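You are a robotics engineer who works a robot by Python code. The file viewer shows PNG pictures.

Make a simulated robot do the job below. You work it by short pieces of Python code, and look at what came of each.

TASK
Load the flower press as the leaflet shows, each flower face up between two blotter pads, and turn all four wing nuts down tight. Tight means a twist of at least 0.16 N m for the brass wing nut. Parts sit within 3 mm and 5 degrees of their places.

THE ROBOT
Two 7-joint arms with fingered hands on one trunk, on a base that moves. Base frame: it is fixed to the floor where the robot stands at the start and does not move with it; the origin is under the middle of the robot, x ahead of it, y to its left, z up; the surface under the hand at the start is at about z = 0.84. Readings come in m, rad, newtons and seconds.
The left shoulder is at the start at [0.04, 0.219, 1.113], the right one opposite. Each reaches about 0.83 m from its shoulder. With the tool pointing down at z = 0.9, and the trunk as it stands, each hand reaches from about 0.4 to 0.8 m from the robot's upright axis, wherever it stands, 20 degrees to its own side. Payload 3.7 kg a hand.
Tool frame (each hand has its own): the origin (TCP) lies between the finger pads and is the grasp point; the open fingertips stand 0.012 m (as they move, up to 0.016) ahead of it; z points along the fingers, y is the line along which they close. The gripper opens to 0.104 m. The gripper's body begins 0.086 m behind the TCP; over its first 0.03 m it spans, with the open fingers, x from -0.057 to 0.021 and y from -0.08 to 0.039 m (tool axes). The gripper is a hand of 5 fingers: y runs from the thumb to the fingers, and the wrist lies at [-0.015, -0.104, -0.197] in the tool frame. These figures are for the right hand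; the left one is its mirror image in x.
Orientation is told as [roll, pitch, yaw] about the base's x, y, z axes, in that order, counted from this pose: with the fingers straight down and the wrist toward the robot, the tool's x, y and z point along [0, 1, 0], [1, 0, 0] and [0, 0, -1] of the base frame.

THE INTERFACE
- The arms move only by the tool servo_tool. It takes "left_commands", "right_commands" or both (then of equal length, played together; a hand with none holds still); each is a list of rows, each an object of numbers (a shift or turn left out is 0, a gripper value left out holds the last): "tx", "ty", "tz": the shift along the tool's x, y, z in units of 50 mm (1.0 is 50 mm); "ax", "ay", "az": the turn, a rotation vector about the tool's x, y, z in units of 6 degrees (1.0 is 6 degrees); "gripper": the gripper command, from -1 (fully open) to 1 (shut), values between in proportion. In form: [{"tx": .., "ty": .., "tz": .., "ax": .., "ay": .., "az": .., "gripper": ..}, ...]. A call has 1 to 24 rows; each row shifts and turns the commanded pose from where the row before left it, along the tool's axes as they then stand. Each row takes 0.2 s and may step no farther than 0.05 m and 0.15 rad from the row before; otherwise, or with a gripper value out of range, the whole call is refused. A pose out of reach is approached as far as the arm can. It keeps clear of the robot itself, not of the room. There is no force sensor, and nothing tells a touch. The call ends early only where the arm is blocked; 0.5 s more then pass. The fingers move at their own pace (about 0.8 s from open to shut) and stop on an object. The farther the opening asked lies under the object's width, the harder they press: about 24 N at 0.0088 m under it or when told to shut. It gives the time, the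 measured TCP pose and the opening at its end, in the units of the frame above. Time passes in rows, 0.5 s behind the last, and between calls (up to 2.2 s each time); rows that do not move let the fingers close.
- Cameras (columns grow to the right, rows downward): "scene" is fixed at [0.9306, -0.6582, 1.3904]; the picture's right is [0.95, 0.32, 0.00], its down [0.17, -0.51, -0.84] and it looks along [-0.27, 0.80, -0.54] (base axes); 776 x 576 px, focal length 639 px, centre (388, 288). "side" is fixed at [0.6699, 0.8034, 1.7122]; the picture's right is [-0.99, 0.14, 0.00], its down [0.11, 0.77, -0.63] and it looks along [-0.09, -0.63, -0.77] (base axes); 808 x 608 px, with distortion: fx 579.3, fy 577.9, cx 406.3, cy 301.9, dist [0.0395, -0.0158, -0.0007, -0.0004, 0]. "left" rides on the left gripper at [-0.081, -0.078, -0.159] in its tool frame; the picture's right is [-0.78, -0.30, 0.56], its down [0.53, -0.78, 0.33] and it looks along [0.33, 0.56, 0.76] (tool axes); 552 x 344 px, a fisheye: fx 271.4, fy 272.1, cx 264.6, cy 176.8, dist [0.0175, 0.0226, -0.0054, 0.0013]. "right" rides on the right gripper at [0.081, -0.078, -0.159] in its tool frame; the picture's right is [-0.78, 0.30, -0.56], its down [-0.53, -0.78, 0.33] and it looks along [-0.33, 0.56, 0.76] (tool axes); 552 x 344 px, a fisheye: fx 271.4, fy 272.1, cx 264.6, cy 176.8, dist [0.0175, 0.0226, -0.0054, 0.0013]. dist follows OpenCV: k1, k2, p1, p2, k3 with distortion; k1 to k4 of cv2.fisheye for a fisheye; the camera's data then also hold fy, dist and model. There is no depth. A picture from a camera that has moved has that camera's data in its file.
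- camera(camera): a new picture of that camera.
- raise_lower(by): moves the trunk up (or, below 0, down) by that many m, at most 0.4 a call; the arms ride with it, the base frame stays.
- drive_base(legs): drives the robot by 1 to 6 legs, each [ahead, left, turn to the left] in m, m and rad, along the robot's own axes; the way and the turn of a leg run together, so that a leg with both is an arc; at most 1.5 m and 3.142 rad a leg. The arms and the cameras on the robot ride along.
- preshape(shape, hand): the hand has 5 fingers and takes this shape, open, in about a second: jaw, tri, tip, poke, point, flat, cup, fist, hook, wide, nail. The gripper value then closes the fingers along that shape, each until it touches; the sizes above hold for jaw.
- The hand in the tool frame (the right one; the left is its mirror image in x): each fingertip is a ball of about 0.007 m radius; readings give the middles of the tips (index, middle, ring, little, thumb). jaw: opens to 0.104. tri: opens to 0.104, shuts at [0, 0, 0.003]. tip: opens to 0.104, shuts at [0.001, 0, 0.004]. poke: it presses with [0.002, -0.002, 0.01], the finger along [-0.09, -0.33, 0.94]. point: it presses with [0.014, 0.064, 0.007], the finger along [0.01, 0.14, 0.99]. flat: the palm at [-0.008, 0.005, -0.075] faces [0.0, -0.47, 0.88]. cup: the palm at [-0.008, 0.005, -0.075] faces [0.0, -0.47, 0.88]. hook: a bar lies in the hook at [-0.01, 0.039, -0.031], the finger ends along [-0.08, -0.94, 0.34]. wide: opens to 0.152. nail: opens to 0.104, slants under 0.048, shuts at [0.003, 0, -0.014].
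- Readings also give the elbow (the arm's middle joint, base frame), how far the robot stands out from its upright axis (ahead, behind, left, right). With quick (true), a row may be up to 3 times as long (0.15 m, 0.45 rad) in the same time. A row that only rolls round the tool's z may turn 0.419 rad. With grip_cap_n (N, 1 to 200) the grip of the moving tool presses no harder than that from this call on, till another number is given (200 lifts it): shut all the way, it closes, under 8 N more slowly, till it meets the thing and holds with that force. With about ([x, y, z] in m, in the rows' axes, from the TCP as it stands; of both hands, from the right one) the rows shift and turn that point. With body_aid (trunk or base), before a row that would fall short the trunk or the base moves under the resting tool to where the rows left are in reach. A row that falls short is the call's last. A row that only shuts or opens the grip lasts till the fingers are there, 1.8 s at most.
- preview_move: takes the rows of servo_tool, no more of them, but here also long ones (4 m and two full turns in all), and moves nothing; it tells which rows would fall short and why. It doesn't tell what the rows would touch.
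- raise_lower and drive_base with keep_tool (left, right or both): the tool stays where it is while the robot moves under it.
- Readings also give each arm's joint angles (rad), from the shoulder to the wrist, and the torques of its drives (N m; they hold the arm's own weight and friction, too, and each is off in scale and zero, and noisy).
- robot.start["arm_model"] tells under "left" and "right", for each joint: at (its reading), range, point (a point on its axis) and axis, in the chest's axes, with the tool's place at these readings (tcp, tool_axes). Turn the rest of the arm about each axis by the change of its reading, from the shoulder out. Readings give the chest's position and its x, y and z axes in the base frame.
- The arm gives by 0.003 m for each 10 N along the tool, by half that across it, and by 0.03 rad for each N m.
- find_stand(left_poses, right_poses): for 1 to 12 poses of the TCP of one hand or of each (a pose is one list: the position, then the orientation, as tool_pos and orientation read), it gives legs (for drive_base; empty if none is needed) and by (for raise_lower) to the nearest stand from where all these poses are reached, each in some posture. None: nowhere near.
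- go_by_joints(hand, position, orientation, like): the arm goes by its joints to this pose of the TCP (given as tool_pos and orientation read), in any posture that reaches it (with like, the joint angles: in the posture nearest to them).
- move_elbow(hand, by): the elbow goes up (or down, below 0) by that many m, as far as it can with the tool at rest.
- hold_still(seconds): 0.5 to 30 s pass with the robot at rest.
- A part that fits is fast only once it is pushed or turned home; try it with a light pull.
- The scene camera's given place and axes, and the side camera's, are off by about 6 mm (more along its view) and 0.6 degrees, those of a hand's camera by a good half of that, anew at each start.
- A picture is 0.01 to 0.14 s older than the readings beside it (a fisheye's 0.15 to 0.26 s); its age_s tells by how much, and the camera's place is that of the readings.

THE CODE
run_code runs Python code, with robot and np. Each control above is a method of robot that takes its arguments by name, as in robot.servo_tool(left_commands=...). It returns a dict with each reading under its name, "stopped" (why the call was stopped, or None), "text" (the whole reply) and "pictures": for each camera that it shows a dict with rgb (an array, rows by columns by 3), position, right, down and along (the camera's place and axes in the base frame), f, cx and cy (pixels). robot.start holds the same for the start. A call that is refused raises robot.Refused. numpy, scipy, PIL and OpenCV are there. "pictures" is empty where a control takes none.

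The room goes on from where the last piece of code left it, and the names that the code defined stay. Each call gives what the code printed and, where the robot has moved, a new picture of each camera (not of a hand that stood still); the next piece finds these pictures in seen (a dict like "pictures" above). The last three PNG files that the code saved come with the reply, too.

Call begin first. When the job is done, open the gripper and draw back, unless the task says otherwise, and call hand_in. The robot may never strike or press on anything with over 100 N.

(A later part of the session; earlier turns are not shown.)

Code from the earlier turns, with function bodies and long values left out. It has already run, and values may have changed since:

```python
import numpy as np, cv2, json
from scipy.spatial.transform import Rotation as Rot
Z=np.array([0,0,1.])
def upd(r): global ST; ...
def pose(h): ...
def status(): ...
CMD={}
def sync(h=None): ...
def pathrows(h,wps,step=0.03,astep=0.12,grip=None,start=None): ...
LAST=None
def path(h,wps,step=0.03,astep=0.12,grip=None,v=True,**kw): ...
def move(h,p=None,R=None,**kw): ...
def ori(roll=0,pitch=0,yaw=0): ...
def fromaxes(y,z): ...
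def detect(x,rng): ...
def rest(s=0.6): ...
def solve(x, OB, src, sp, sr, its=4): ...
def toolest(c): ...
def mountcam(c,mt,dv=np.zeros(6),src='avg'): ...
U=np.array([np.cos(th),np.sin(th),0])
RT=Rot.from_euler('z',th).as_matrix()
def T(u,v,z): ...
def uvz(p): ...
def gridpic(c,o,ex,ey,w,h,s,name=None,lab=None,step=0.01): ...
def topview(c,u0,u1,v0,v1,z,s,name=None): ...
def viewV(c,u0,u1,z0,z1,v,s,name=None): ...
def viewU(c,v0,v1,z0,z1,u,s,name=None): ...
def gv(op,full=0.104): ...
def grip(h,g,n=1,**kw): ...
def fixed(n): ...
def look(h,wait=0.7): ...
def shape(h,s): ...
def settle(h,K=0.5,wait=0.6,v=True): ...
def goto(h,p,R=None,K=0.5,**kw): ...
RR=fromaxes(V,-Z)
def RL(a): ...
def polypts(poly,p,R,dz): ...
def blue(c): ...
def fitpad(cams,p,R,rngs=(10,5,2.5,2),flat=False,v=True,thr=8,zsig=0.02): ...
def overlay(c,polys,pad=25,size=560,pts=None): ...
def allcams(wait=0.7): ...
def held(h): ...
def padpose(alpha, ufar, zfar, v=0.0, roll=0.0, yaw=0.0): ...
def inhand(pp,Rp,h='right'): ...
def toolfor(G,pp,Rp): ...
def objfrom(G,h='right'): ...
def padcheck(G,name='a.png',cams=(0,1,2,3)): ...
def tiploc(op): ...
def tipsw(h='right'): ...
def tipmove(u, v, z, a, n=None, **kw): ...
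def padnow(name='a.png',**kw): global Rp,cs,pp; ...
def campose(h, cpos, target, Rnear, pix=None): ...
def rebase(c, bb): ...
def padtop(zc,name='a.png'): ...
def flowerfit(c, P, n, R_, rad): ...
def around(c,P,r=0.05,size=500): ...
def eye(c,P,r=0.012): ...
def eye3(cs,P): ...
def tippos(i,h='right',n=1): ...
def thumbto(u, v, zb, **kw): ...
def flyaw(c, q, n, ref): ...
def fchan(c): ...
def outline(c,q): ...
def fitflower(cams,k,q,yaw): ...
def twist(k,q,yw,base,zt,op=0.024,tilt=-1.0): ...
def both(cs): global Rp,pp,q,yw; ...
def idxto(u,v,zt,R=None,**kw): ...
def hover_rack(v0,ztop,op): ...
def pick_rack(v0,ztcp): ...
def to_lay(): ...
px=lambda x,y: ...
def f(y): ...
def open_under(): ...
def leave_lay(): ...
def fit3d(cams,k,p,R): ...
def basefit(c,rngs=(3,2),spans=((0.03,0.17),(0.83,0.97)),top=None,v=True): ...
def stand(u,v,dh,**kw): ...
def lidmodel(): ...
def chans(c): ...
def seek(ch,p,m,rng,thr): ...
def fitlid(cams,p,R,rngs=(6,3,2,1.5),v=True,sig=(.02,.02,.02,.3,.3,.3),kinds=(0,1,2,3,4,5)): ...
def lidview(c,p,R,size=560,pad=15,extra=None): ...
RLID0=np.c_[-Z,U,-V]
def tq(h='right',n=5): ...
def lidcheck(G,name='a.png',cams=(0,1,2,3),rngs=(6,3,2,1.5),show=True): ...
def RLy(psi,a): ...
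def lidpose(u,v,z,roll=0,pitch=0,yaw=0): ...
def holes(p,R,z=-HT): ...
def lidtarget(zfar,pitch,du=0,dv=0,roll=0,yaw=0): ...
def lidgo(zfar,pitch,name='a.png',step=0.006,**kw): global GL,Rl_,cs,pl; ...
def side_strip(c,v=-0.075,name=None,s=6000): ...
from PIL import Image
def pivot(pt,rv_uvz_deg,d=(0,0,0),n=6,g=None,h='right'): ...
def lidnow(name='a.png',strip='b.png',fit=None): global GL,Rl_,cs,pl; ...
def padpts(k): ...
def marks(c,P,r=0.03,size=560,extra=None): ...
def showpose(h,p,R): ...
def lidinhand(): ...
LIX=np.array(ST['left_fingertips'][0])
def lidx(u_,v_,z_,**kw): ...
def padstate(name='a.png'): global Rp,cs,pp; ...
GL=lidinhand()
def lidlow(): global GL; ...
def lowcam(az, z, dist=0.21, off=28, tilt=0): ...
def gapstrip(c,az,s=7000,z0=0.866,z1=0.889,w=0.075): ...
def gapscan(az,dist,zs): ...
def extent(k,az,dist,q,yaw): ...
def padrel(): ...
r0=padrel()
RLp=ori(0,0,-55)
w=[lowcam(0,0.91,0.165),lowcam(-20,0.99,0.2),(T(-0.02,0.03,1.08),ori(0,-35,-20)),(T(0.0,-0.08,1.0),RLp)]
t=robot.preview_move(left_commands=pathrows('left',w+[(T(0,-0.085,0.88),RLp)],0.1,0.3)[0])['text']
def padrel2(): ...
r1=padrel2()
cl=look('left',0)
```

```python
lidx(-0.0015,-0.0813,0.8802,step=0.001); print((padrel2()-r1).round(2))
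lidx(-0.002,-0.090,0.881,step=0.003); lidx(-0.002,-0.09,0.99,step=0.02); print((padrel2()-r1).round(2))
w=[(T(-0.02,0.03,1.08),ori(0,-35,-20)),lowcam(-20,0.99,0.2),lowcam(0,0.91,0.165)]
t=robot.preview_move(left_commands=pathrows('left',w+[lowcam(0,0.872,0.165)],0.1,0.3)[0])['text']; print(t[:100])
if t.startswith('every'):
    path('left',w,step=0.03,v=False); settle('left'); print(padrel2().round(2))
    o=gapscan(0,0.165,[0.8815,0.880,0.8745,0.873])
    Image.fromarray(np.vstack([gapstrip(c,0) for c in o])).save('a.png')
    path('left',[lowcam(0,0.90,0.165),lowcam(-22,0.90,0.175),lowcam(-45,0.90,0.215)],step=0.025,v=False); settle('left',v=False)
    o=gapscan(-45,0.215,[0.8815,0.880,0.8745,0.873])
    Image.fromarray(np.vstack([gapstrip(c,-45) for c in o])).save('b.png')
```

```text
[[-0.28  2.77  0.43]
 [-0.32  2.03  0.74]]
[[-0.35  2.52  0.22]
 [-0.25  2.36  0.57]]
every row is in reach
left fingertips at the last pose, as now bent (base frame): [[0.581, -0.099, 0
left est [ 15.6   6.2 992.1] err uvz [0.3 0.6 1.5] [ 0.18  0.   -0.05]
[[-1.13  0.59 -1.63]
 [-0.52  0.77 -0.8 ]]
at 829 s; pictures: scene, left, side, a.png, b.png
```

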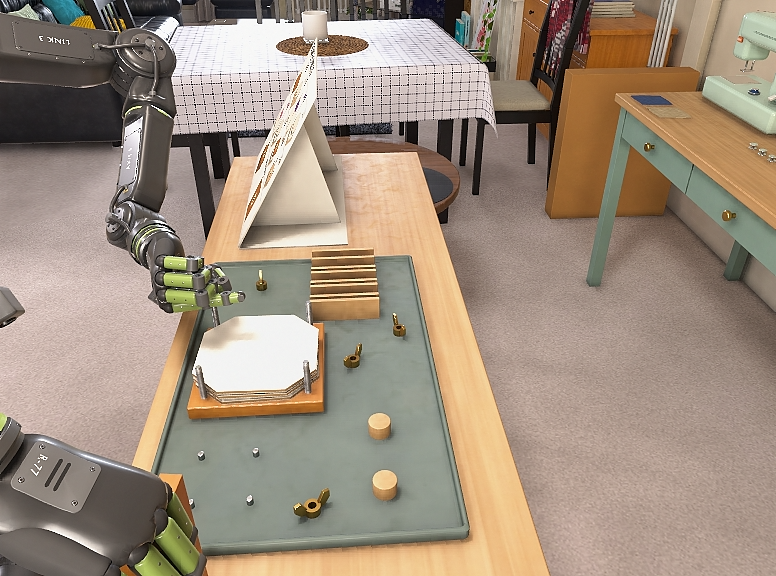

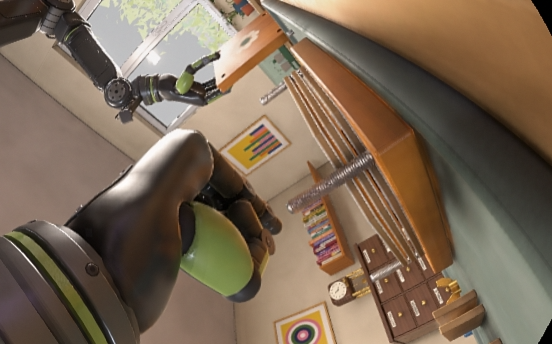

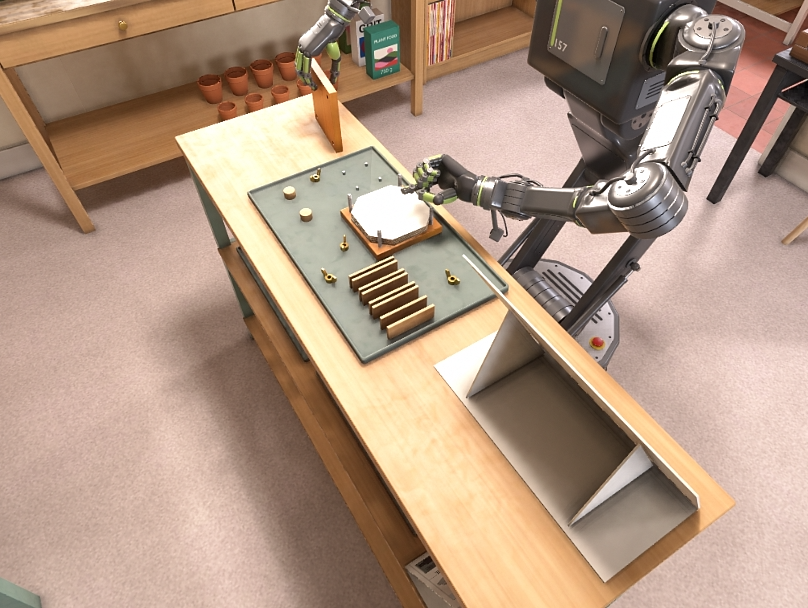

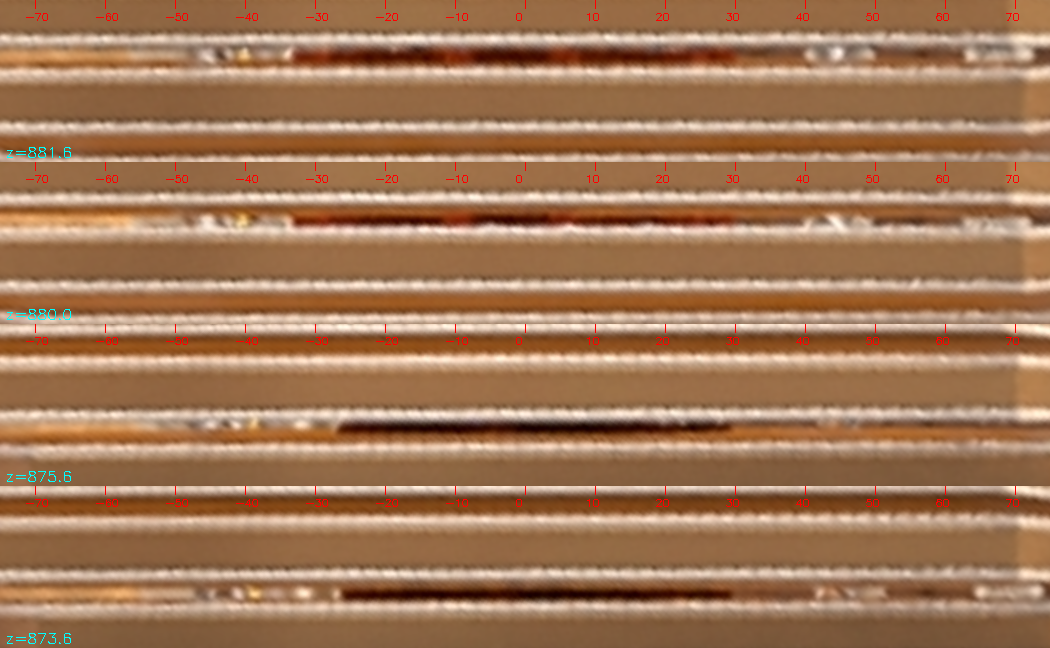

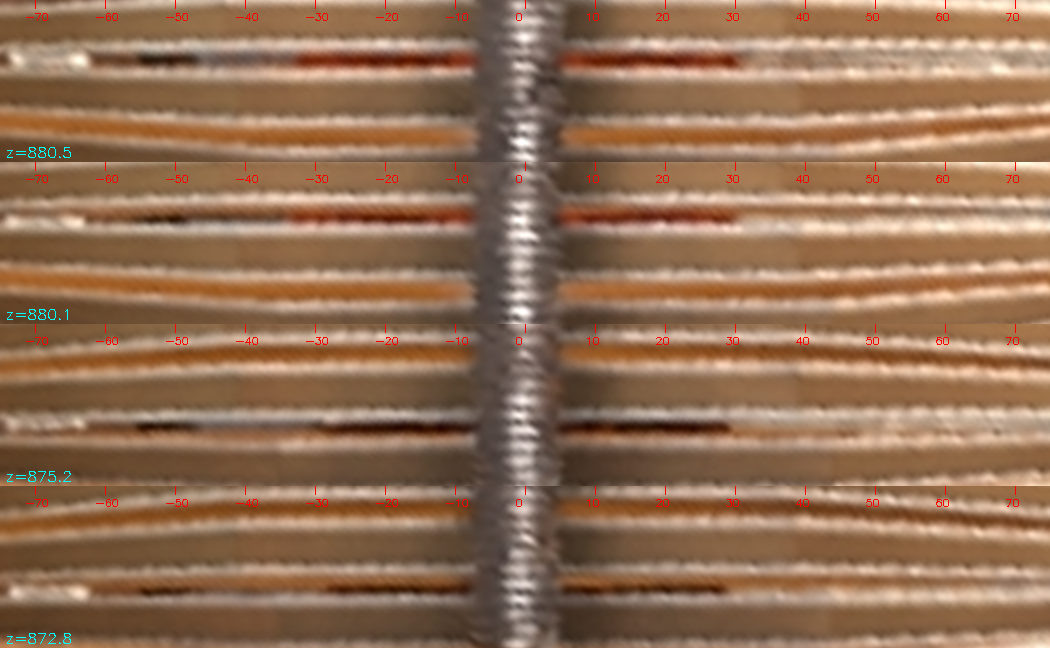

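```python
w=[lowcam(-45,0.92,0.215),lowcam(-40,0.99,0.21),(T(-0.02,0.08,1.09),ori(0,-35,-25)),(T(0.02,0.12,1.12),ori(0,0,-30))]
t=robot.preview_move(left_commands=pathrows('left',w,0.1,0.3)[0])['text']; print(t[:100])
path('left',w,step=0.03,v=False); shape('left','jaw'); status()
settle('right',K=1); Q=lidlow()
p_l,R_l=objfrom(GL); print(uvz(p_l),RT.T@R_l[:,2])
# wanted: lid centre at tool (-0.002,0,0.070), faces square to the tool
n=R_l[:,2].copy(); n[2]=0; n/=np.linalg.norm(n); Rg=fromaxes(-n,-Z); pg=p_l-Rg@[-0.002,-0.0005,0.070]; pg[2]=0.920+0.070
goto('right',pg,Rg,step=0.003); Q=lidlow()
```

```text
every row is in reach
left fingertips at the last pose, as now bent (base frame): [[0.538, 0.003, 1.
jaw 0.0973 [-0.005   0.0506  0.0042  0.0114  0.0565  0.0045  0.0283  0.0534  0.0014  0.0431  0.0475 -0.0136 -0.001  -0.0557  0.0023]
left [0.5392 0.0038 1.121 ] [ 0.   0.  -6.6] op 0.0973 jaw q [ 1.803  0.625 -1.531  1.758  1.403 -1.183  0.672] elb [0.207  0.2132 1.2772]
right [ 0.6788 -0.4712  0.9818] [ 0.2 -0.1 17.5] op 0.0308 jaw q [ 0.806  1.506 -0.878  1.955  1.115 -0.983  0.675] elb [ 0.3724 -0.7248  1.199 ]
base [0.0874, -0.2643, 0.422] chest [0.0908, -0.2666, 1.2118] t 835.8 stopped None
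right est [ -41.5 -373.5  982.5] err uvz [ 0.5 -0.8 -0.4] [ 0.02 -0.1  -0.02]
cmd z 982.5 te z 982.5 bottom corners z [840.2 840.3 840.4 840.4] in hand [-1.1  1.  62.2] [ 0.2 -0.1  2. ] n [-0.99   0.138  0.001]
[-0.0406 -0.3747  0.9203] [-0.9905  0.1378  0.0012]
right est [ -40.4 -373.6  989.7] err uvz [-0.6 -0.8 -0.3] [-0.17  0.17 -0.44]
cmd z 989.9 te z 989.7 bottom corners z [841.5 841.5 841.6 841.6] in hand [-0.9 -0.8 68.1] [-0.2  0.2 -0.4] n [-0.99   0.138 -0.001]
at 840 s; pictures: scene, right, left, side
```

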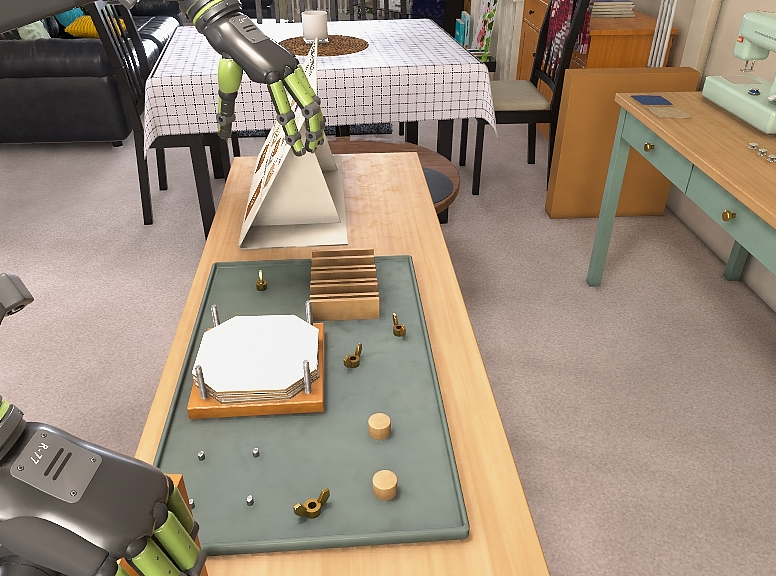

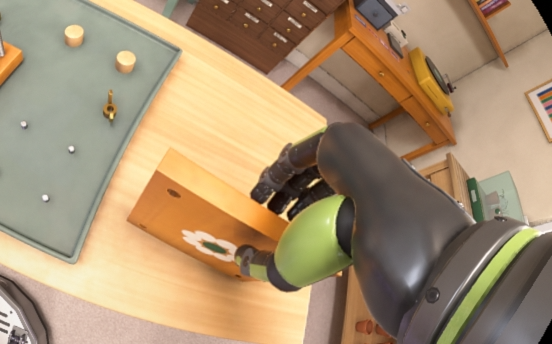

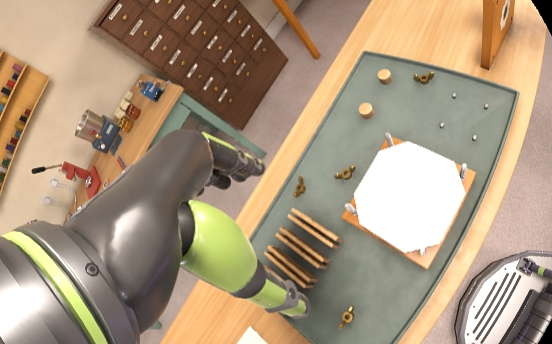

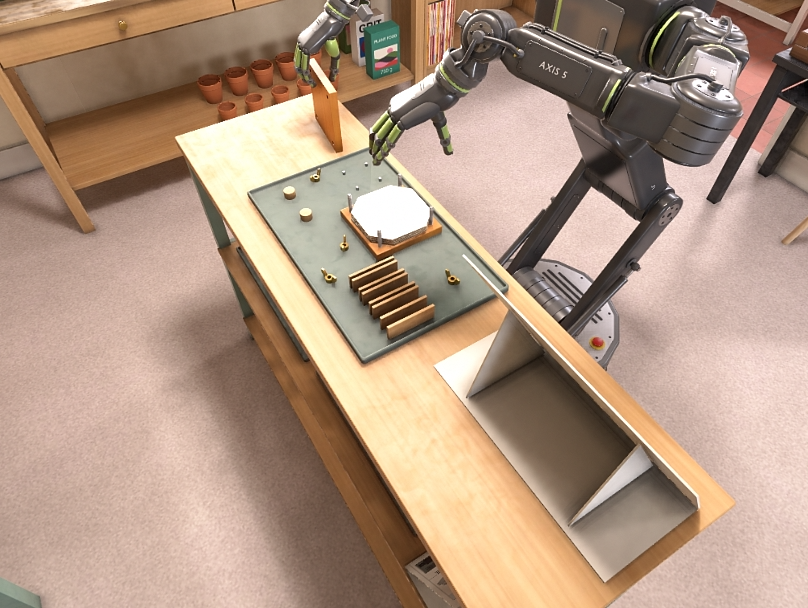

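```python
p,R=CMD['right']; move('right',p+0.001*Z-0.0015*U,R,v=False)
grip('right',1,grip_cap_n=200)
move('right',p+0.03*Z,R,step=0.006,v=False); GL=lidinhand()
path('right',[(T(0.03,-0.37,1.05),ori()),(T(0.085,-0.37,1.05),ori())],step=0.02,v=False)
stand(-0.64,0.12,0); GL=lidinhand(); print(uvz(pose('right')[0]))
move('left',T(-0.02,0.16,1.11),ori(0,0,-30),v=False); move('left',T(-0.01,0.16,1.08),ori(0,0,-30),v=False)
path('right',[(T(-0.04,-0.24,1.07),ori(0,0,45)),(T(-0.035,-0.18,1.08),RR)],step=0.02,astep=0.1,v=False); GL=lidinhand(); status()
```

```text
opening 0.0139 [ 0.0058  0.0109  0.0045 -0.0111  0.0127  0.0042 -0.0281  0.0137  0.0005 -0.044   0.0102 -0.0126  0.0004 -0.0188  0.0035]
lid in hand [ 0.7 -0.5 71.1] [-0.   0.7  5.9]
base [-0.6417  0.113   0.    ] -0.18261373227576058 None
lid in hand [ 6.2 -1.8 71. ] [-1.5  5.  -1.7]
[-0.0608 -0.3103  1.0493]
lid in hand [-3.3 -2.4 71.6] [0.3 1.4 7.9]
left [0.493  0.0319 1.0796] [ 0.1 -0.2 -6.8] op 0.098 jaw q [ 1.689  0.394 -1.552  1.264  1.41  -1.058  0.403] elb [0.1145 0.1692 1.249 ]
right [ 0.6101 -0.2886  1.0821] [  0.1  -0.1 113.4] op 0.0088 jaw q [ 1.62   0.358 -0.766  0.182  1.421 -1.854 -1.653] elb [ 0.3721 -0.4133  1.2429]
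base [-0.0656, -0.2649, 0.407] chest [-0.0626, -0.2593, 1.2131] t 854.9 stopped None
at 855 s; pictures: scene, right, left, side
```

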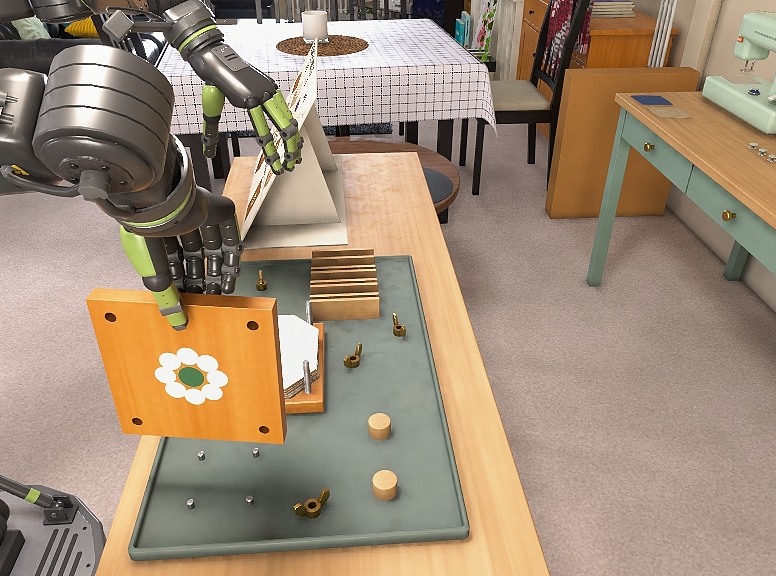

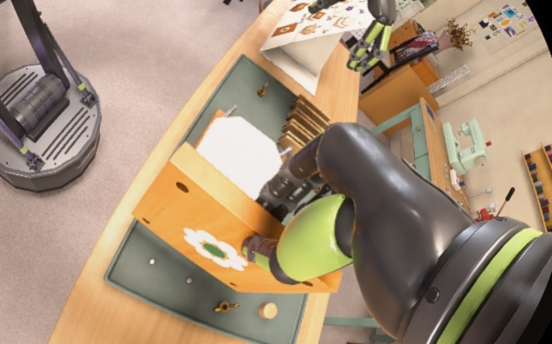

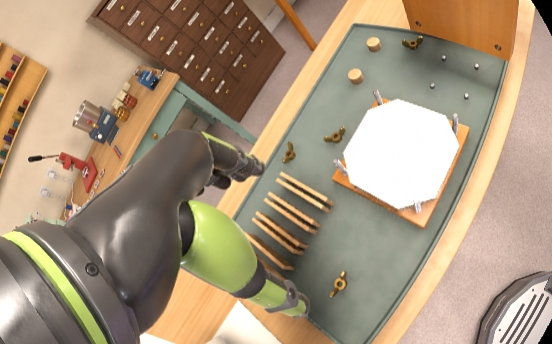

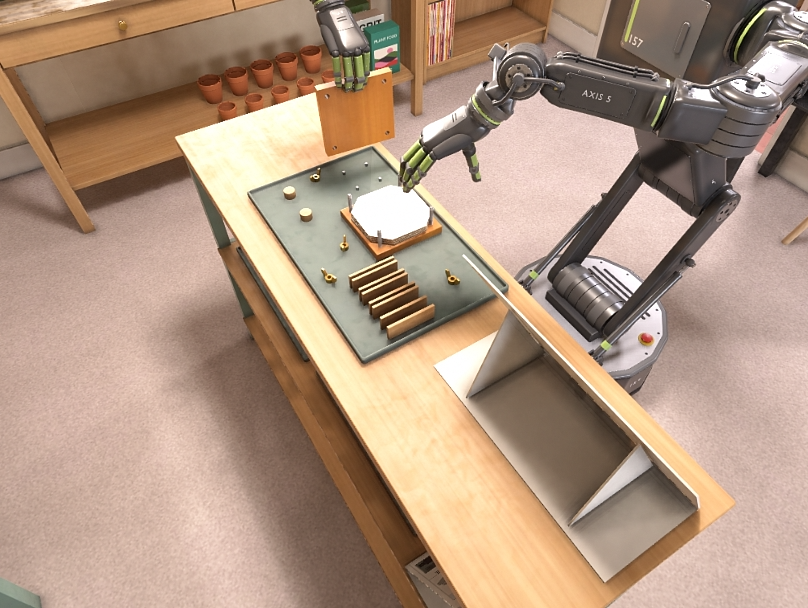

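```python
def sagof(G): return -np.degrees(Rot.from_matrix(G[1]@(RR.T@RLID0).T).as_rotvec())[0]
path('right',[(T(-0.035,-0.17,1.08),RLy(-78,80)),(T(-0.04,-0.17,1.06),RLy(-58,62)),(T(-0.05,-0.18,1.035),RLy(-38,45))],step=0.015,astep=0.07,v=False)
GL,cs,pl,Rl_=lidcheck(GL,cams=(1,2,3),rngs=(14,10,6,3,2,1.5),show=False)
if sagof(GL)<7.5 and GL[0][2]<0.073:
    path('right',[(T(-0.055,-0.185,1.01),RLy(-18,28)),(T(-0.06,-0.17,0.985),RLy(-6,10))],step=0.015,astep=0.07,v=False)
    GL,cs,pl,Rl_=lidcheck(GL,cams=(1,2,3),rngs=(14,10,6,3,2,1.5))
status()
```

```text
lid centre [  -3.9 -204.4  977.7] rpy [  7.64  50.19 -30.04] n [ 0.593 -0.496  0.635] med 0.31 [7, 8, 10]
in hand [-9.1  4.2 76.9] [-5.53 -5.01  1.75] op 0.0089 [[1.7, 11.6, 2.7], [-10.6, 10.6, 2.8], [-28.3, 7.7, 0.4], [-41.9, 7.1, -12.1], [-3.1, -15.5, 3.2]]
left [0.4929 0.0309 1.0801] [ 0.2 -0.1 -6.8] op 0.098 jaw q [ 1.693  0.394 -1.552  1.262  1.414 -1.059  0.401] elb [0.117  0.1688 1.2497]
right [ 0.6073 -0.2868  1.0788] [ -0.3   4.9 119.2] op 0.0089 jaw q [ 1.651  0.333 -1.005  0.187  1.562 -1.862 -1.721] elb [ 0.3711 -0.4083  1.2458]
base [-0.0656, -0.2649, 0.407] chest [-0.0604, -0.2611, 1.2119] t 857.3 stopped None
at 857 s; pictures: scene, right, side
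```

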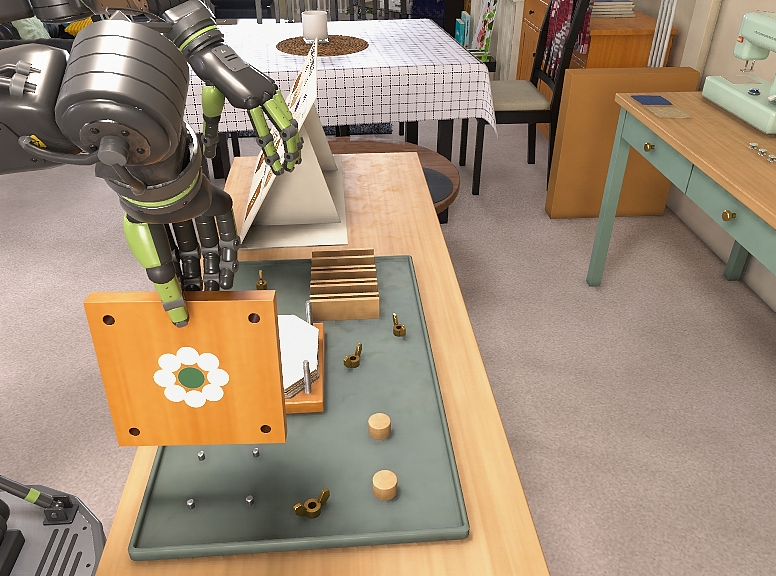

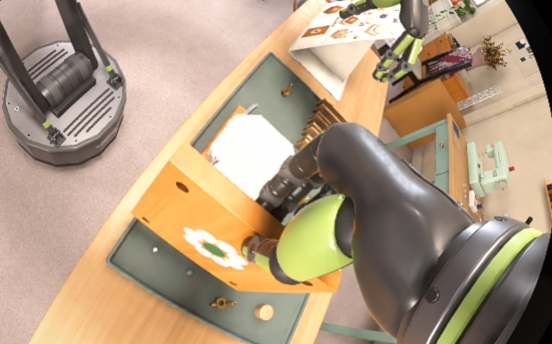

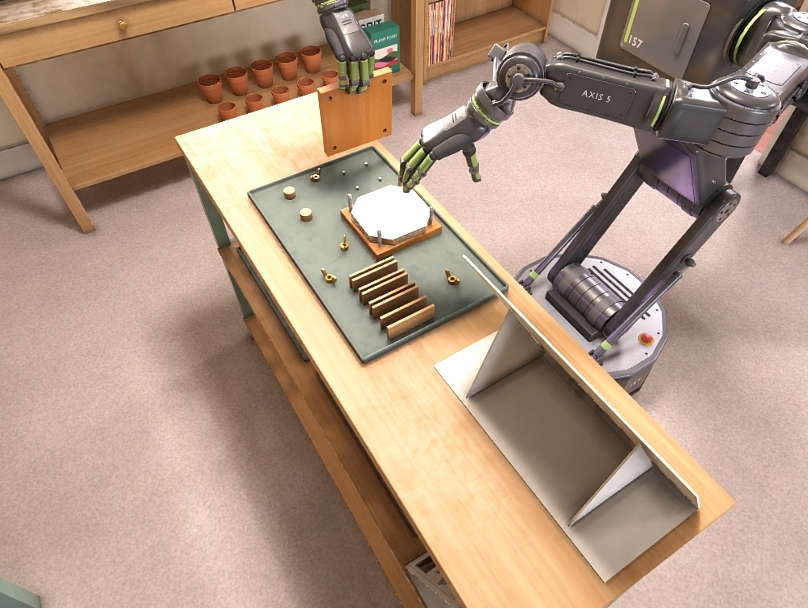

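```python
print(LAST['text'][:600])
sync('right')
def play(h,rows,**kw):
    global LAST
    for i in range(0,len(rows),24):
        LAST=r=upd(robot.servo_tool(**{h+'_commands':rows[i:i+24]},**kw))
        if r['stopped'] or 'short' in r['text']:
            print('STOPPED',r['stopped'],[l for l in r['text'].split('\n') if 'short' in l]); sync(h); return False
    return True
GL=(np.array([-0.0033,-0.0024,0.0716]),Rot.from_rotvec(np.radians([0.3,1.4,7.9])).as_matrix()@RR.T@RLID0); GL=lidinhand()
w=[(T(-0.06,-0.17,1.075),RLy(-78,80)),(T(-0.06,-0.17,1.06),RLy(-58,62)),(T(-0.06,-0.18,1.035),RLy(-38,45))]
print(robot.preview_move(right_commands=pathrows('right',w,0.03,0.1)[0])['text'][:200])
```

```text
t: 856.6
left_tool_pos: [0.4932, 0.0308, 1.08]
left_orientation: [0.003, -0.001, -0.118]
left_opening: 0.098
left_shape: jaw
left_fingertips: [[-0.0066, 0.0538, 0.0042], [0.0115, 0.059, 0.0041], [0.028, 0.0597, 0.0004], [0.0435, 0.0554, -0.0179], [0.0, -0.0585, 0.0018]]
left_joint angles: [1.693, 0.394, -1.552, 1.262, 1.414, -1.059, 0.401]
left_joint torques: [16.94, 0.41, 7.22, 0.47, -0.26, 0.78, 0.05]
left_elbow: [0.117, 0.1688, 1.2497]
right_tool_pos: [0.6074, -0.2869, 1.0787]
right_orientation: [-0.006, 0.086, 2.081]
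right_opening: 0.0089
right_shape: jaw
right_fingertips: [[0.0017, 0.0116
lid in hand [-3.1 -1.9 71.8] [-0.   1.6  7.8]
every row is in reach
right fingertips at the last pose, as now bent (base frame): [[0.575, -0.303, 1.025], [0.579, -0.29, 1.026], [0.583, -0.274, 1.03], [0.579, -0.258, 1.039], [0.595, -0.303, 1.045]
at 857 s; pictures: scene, side
```

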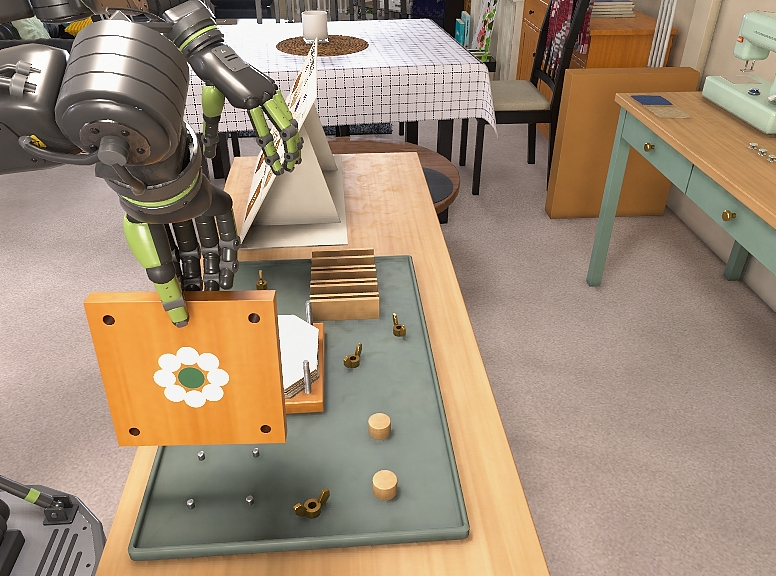

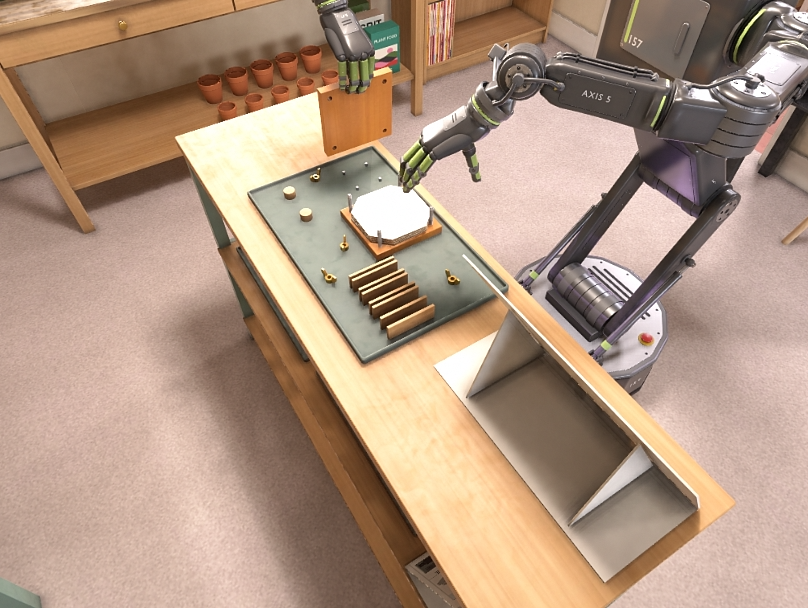

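```python
print(LAST['text'][-500:])
ok=path('right',w,step=0.015,astep=0.07)
GL,cs,pl,Rl_=lidcheck(GL,cams=(1,2,3),rngs=(14,10,6,3,2,1.5),show=False)
if ok and sagof(GL)<7.5 and GL[0][2]<0.073:
    path('right',[(T(-0.06,-0.185,1.01),RLy(-18,28)),(T(-0.06,-0.17,0.985),RLy(-6,10))],step=0.015,astep=0.07)
    GL,cs,pl,Rl_=lidcheck(GL,cams=(1,2,3),rngs=(14,10,6,3,2,1.5))
status()
```

```text
21, 0.02]
right_elbow: [0.3711, -0.4083, 1.2458]
right hand out of reach, approached as far as the arm can: row 3 (row 3: the arm is stretched; short by 0.003 m and 0.07 rad)
right joints allow a turn about the tool's z of: [0.0, 0.0]
trunk travel left (down, up): [-0.448, 0.023]
robot x, y, heading: [-0.0656, -0.2649, 0.407]
stands out: [0.71, 0.305, 0.388, 0.428]
chest position: [-0.0602, -0.2612, 1.2119]
chest axes: [[0.9184, 0.3957, -0.0046], [-0.3957, 0.9184, 0.0009], [0.0046, 0.0009, 1.0]]
right at [ 0.5812 -0.3007  1.035 ] err mm [-3.5  0.9  0. ] deg [ 0.06 -0.11  0.34] op 0.0085
lid centre [ -24.7 -207.4  984.9] rpy [  7.7   48.57 -38.43] n [ 0.499 -0.567  0.656] med 0.8 [152, 31, 110]
in hand [-0.2  3.9 67. ] [-3.54  0.53  8.01] op 0.0085 [[7.1, 12.3, 4.3], [-12.5, 12.4, 4.4], [-26.7, 9.2, -0.3], [-42.4, 7.9, -12.0], [-0.5, -14.9, 2.4]]
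right at [ 0.5782 -0.2922  0.9863] err mm [-2.5  0.3  1.3] deg [-0.32 -0.15  0.38] op 0.009
lid centre [   2.5 -172.2  964.6] rpy [10.7  21.45 -6.55] n [ 0.336 -0.225  0.915] med 0.73 [152, 51, 105]
in hand [-4.4  9.2 64.9] [-11.37   1.6   10.82] op 0.0099 [[0.7, 11.7, 2.3], [-11.8, 11.3, 3.0], [-26.4, 8.1, -0.8], [-42.4, 7.9, -12.0], [-0.8, -15.6, 3.9]]
left [0.4928 0.0306 1.0801] [ 0.2 -0.1 -6.8] op 0.098 jaw q [ 1.7    0.391 -1.552  1.253  1.424 -1.063  0.394] elb [0.1173 0.166  1.2459]
right [ 0.5782 -0.2924  0.9864] [   2.   80. -160.] op 0.0099 jaw q [ 1.218  1.007 -1.412  1.965  0.644 -1.18  -1.936] elb [ 0.3201 -0.6119  1.1498]
base [-0.0656, -0.2649, 0.407] chest [-0.0632, -0.261, 1.2083] t 866.3 stopped None
at 866 s; pictures: scene, right, side, a.png
```

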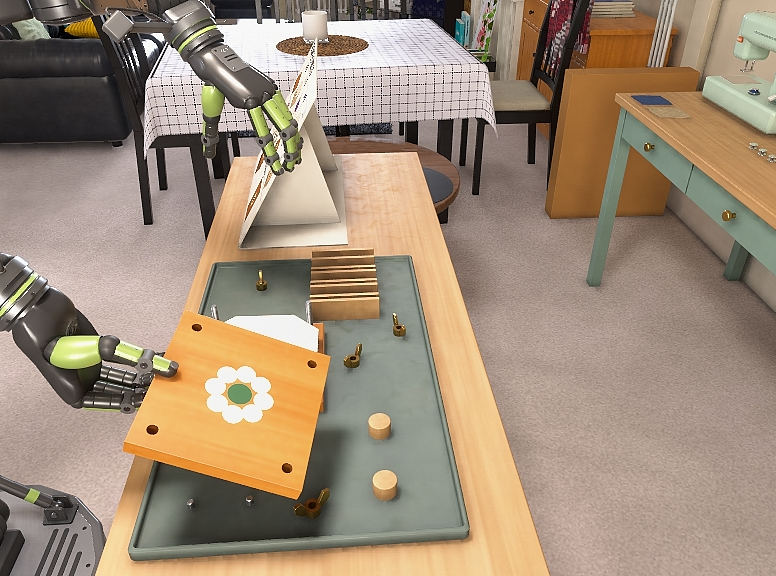

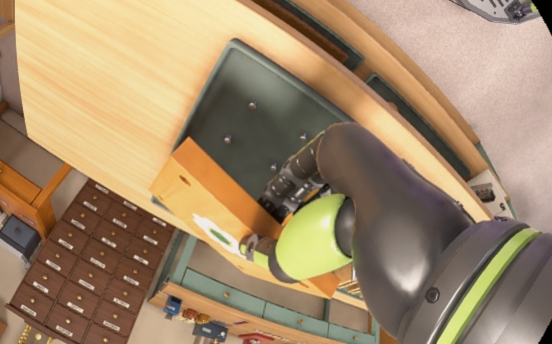

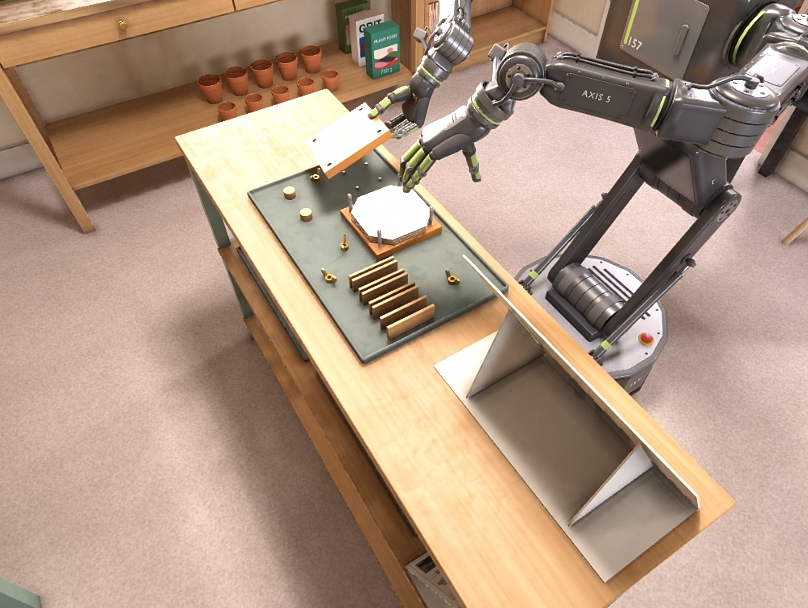

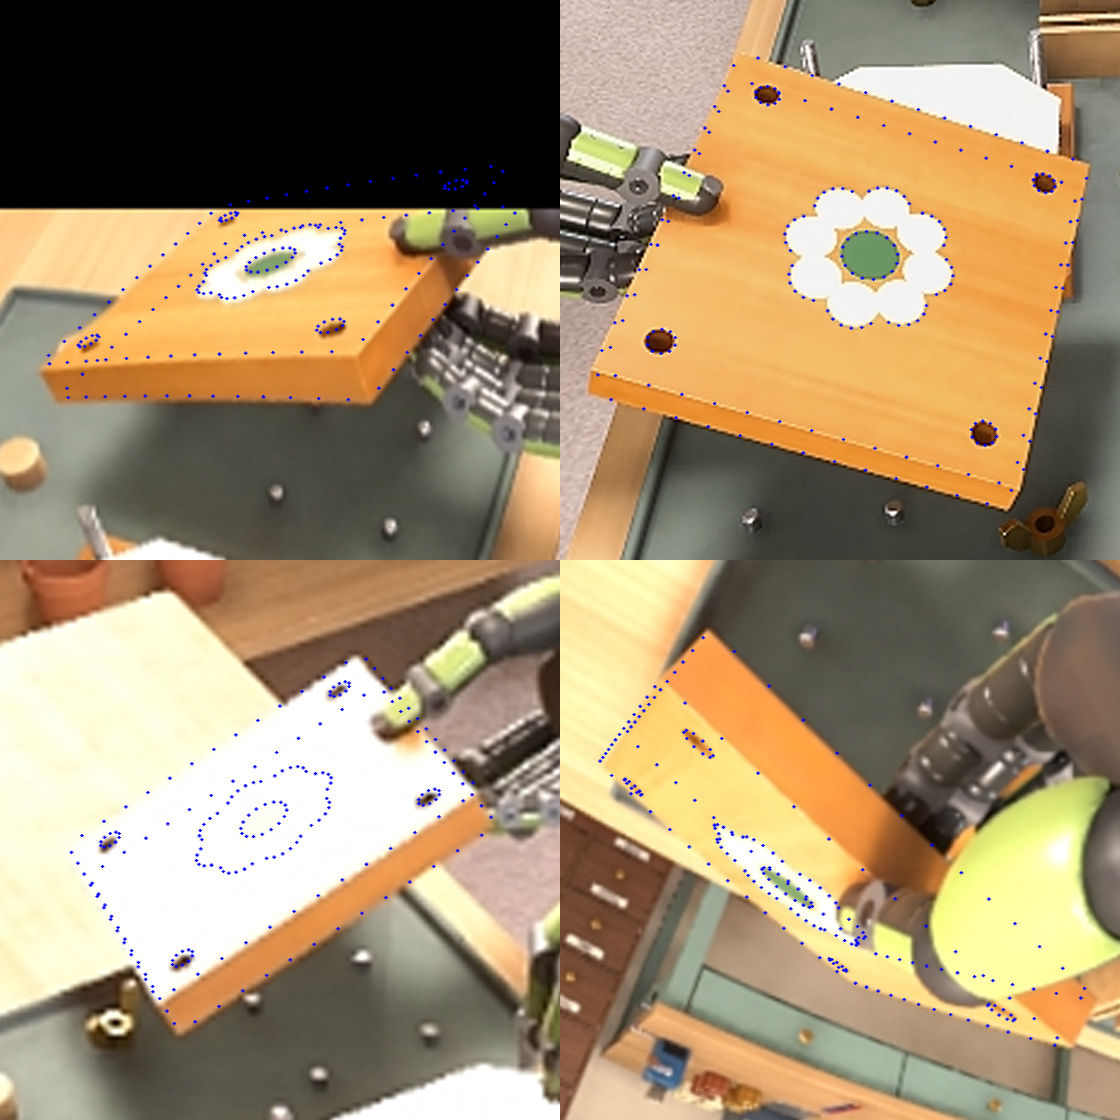

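```python
w1=toolfor(GL,*lidpose(0.002,-0.13,0.985,0,12,-2)); w2=toolfor(GL,*lidpose(0,0,0.972,0,7,0))
path('right',[w1,w2],step=0.015,astep=0.06); settle('right')
GL,cs,pl,Rl_=lidcheck(GL,rngs=(10,6,3,2,1.5),show=False)
lidgo(0.930,7,name='a.png'); lidgo(0.922,7,name='a.png',step=0.004); lidgo(0.918,7,name='a.png',step=0.003); print(tipsw())
```

```text
right at [ 0.5055 -0.1441  0.9779] err mm [-4.8 -0.3  0.7] deg [-0.28 -0.07  0.5 ] op 0.009
right est [-69.2  -4.6 978. ] err uvz [-3.9  1.   0.9] [-0.35  0.07  0.41]
lid centre [ -0.6   3.3 970.5] rpy [-6.06  8.88  4.54] n [0.145 0.117 0.982] med 0.72 [148, 133, 134, 85]
in hand [-6.8 11.1 67.4] [-12.6   -3.46   4.91] op 0.009 [[5.5, 11.7, 3.9], [-11.0, 11.0, 2.7], [-26.7, 9.9, -1.2], [-42.4, 7.9, -12.0], [0.0, -15.6, 2.6]]
lid centre [  2.   -1.4 946.1] rpy [-1.15  7.44 -1.29] n [0.13  0.017 0.991] med 0.71 [138, 144, 132, 92]
in hand [-5.4 11.7 67.9] [-13.08  -2.32   3.77] op 0.0089 [[6.0, 11.0, 3.5], [-11.0, 11.0, 2.7], [-26.7, 9.9, -1.2], [-42.4, 7.9, -12.0], [-0.4, -17.0, 2.1]]
holes [[63.6, 59.0, 927.9], [61.1, -65.0, 930.4], [-59.4, 61.8, 944.0], [-61.8, -62.2, 946.4]] tool [-66.9  -2.3 951.4] [-67.2  -2.5 952. ]
lid centre [  1.7  -0.7 938.5] rpy [-0.24  6.92 -0.06] n [0.12  0.004 0.993] med 0.71 [144, 150, 132, 91]
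in hand [-4.7 11.8 68.1] [-12.99  -2.29   3.54] op 0.0089 [[6.0, 11.0, 3.5], [-11.0, 11.0, 2.7], [-26.7, 9.9, -1.2], [-42.4, 7.9, -12.0], [-1.5, -16.7, 3.2]]
holes [[62.2, 61.2, 921.8], [62.2, -62.8, 922.4], [-60.9, 61.3, 936.8], [-60.9, -62.7, 937.3]] tool [-67.3  -2.3 943.2] [-67.5  -3.2 943.8]
lid centre [  1.3   0.1 934.2] rpy [-0.16  6.87 -0.14] n [0.12  0.002 0.993] med 0.65 [141, 147, 133, 89]
in hand [-4.8 12.  67.8] [-12.87  -2.16   3.39] op 0.0089 [[6.0, 11.0, 3.5], [-11.0, 11.0, 2.7], [-26.7, 9.9, -1.2], [-42.4, 7.9, -12.0], [-1.5, -16.7, 3.2]]
holes [[61.9, 62.0, 917.6], [61.6, -62.0, 918.0], [-61.2, 62.3, 932.5], [-61.5, -61.7, 932.8]] tool [-67.5  -1.7 939.3] [-67.9  -2.4 939.3]
[[-63.1512  -8.5226 929.0898]
 [-63.2794   8.4577 927.953 ]
 [-66.6532  24.3147 927.6613]
 [-76.9776  40.4553 927.5348]
 [-66.0139   0.786  956.0858]]
at 877 s; pictures: scene, right, side, a.png
```

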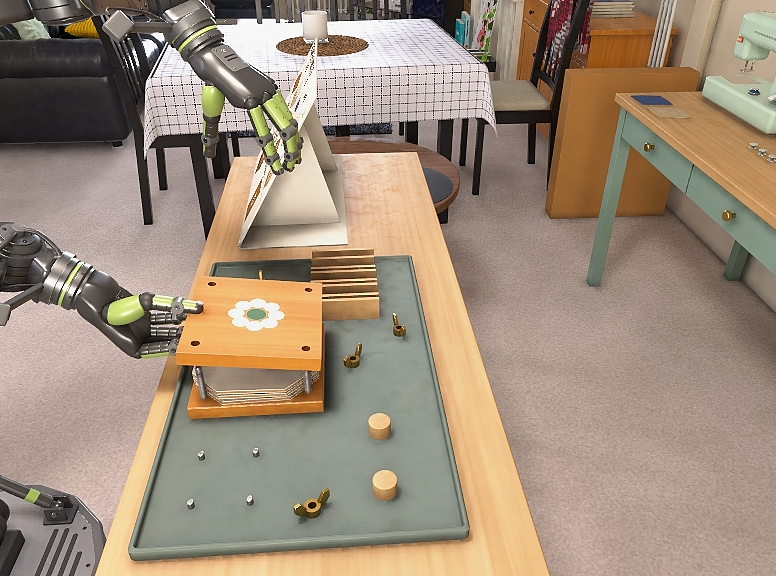

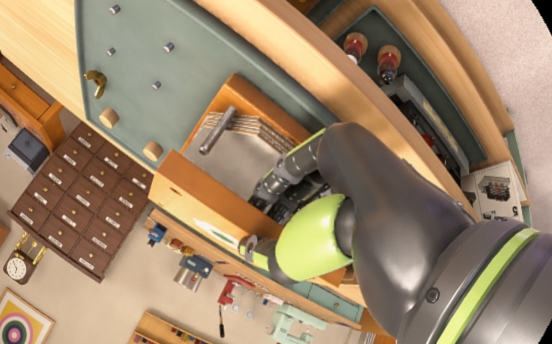

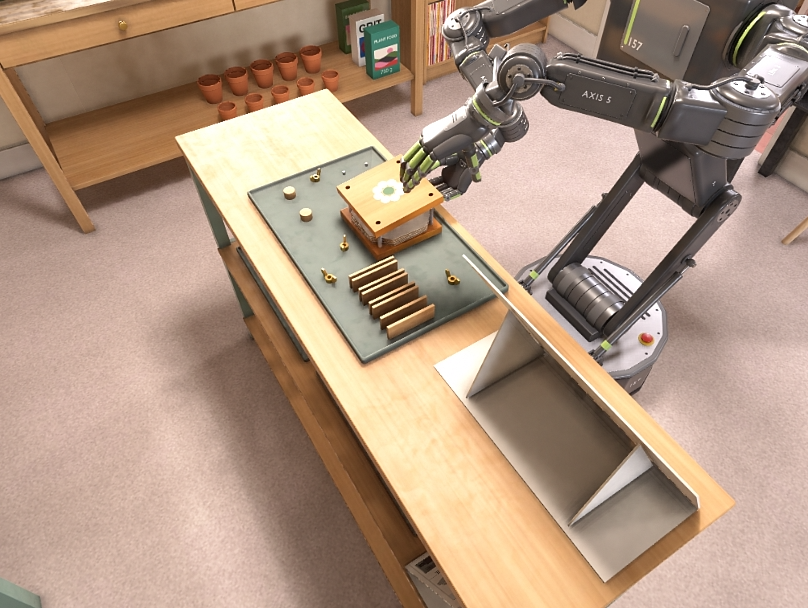

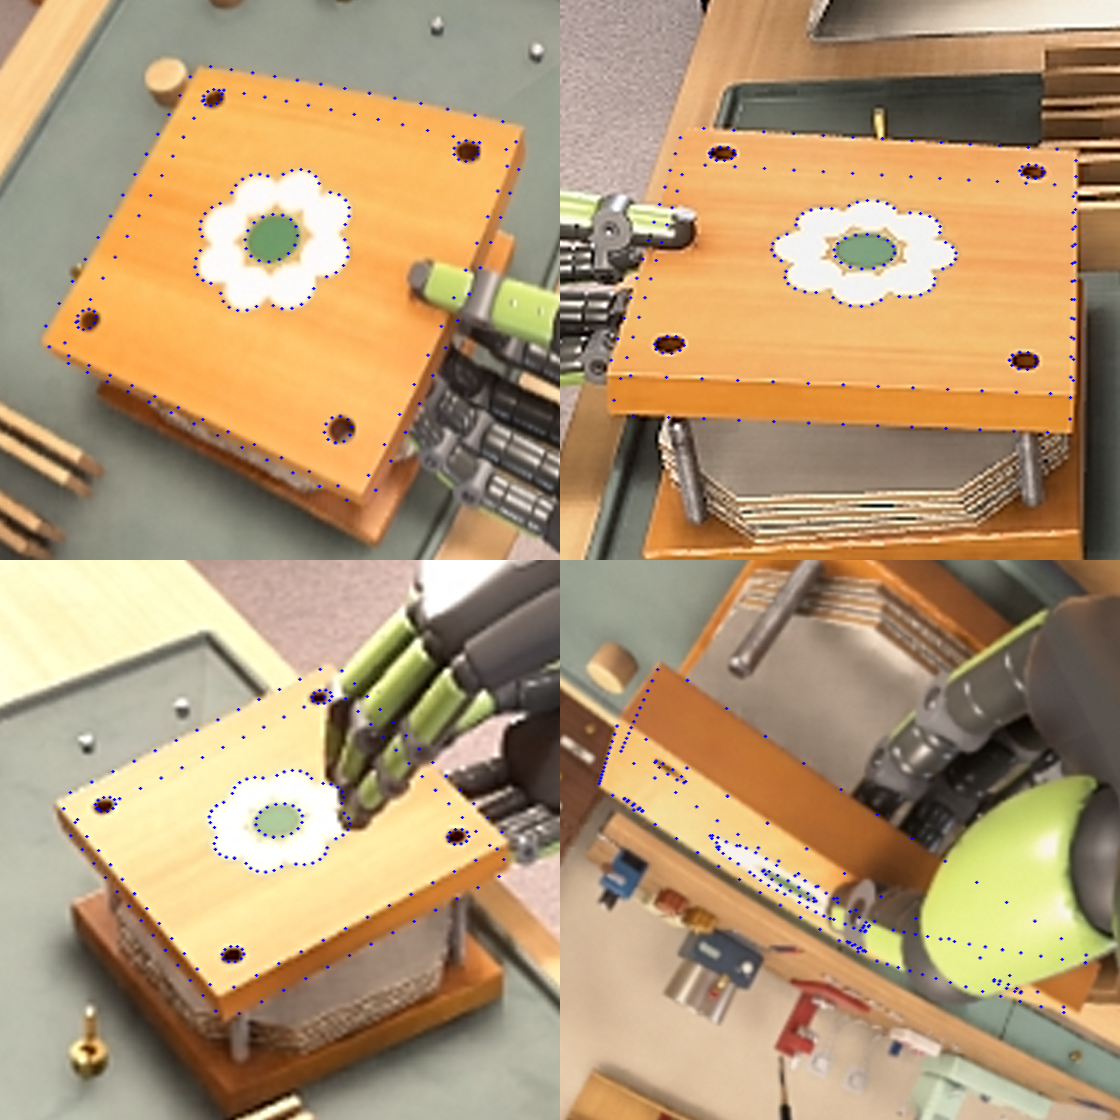

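```python
lidgo(0.912,7,name='a.png',step=0.002,du=-0.0004)
h=holes(pl,Rl_)
if h[:2,2].max()<0.9138:
    pivot(T(-0.063,0.0,0.926),(0,7,0),(-0.0002,0,-0.002))
    lidnow()
```

```text
lid centre [  1.6  -0.7 928.5] rpy [-0.22  6.8  -0.12] n [0.118 0.004 0.993] med 0.62 [135, 145, 141, 84]
in hand [-4.2 12.1 68.2] [-12.67  -2.06   3.17] op 0.0091 [[6.0, 11.0, 3.5], [-11.0, 11.0, 2.7], [-27.6, 9.2, 0.0], [-42.4, 7.9, -12.0], [-1.7, -15.8, 2.3]]
holes [[62.2, 61.1, 912.0], [62.0, -62.9, 912.5], [-61.0, 61.4, 926.7], [-61.2, -62.6, 927.2]] tool [-67.6  -2.  933.7] [-67.8  -2.7 933.8]
lid centre [  1.7  -0.6 922.3] rpy [-0.07 10.76 -0.15] n [0.187 0.001 0.982] med 0.57 [140, 147, 137]
holes [[61.1, 61.3, 901.8], [60.8, -62.7, 901.9], [-60.7, 61.6, 924.9], [-61.0, -62.4, 925.1]] tool [-66.8  -2.  932.2] [-66.5  -3.1 932.9] hand rpy [-3.6  1.1 -1.8]
op 0.0092 tips [[-62.9, -9.0, 920.6], [-61.6, 7.7, 918.6], [-66.2, 25.0, 921.3], [-77.5, 39.4, 921.7], [-63.4, -0.9, 948.0]]
at 881 s; pictures: scene, right, side, a.png, b.png
```

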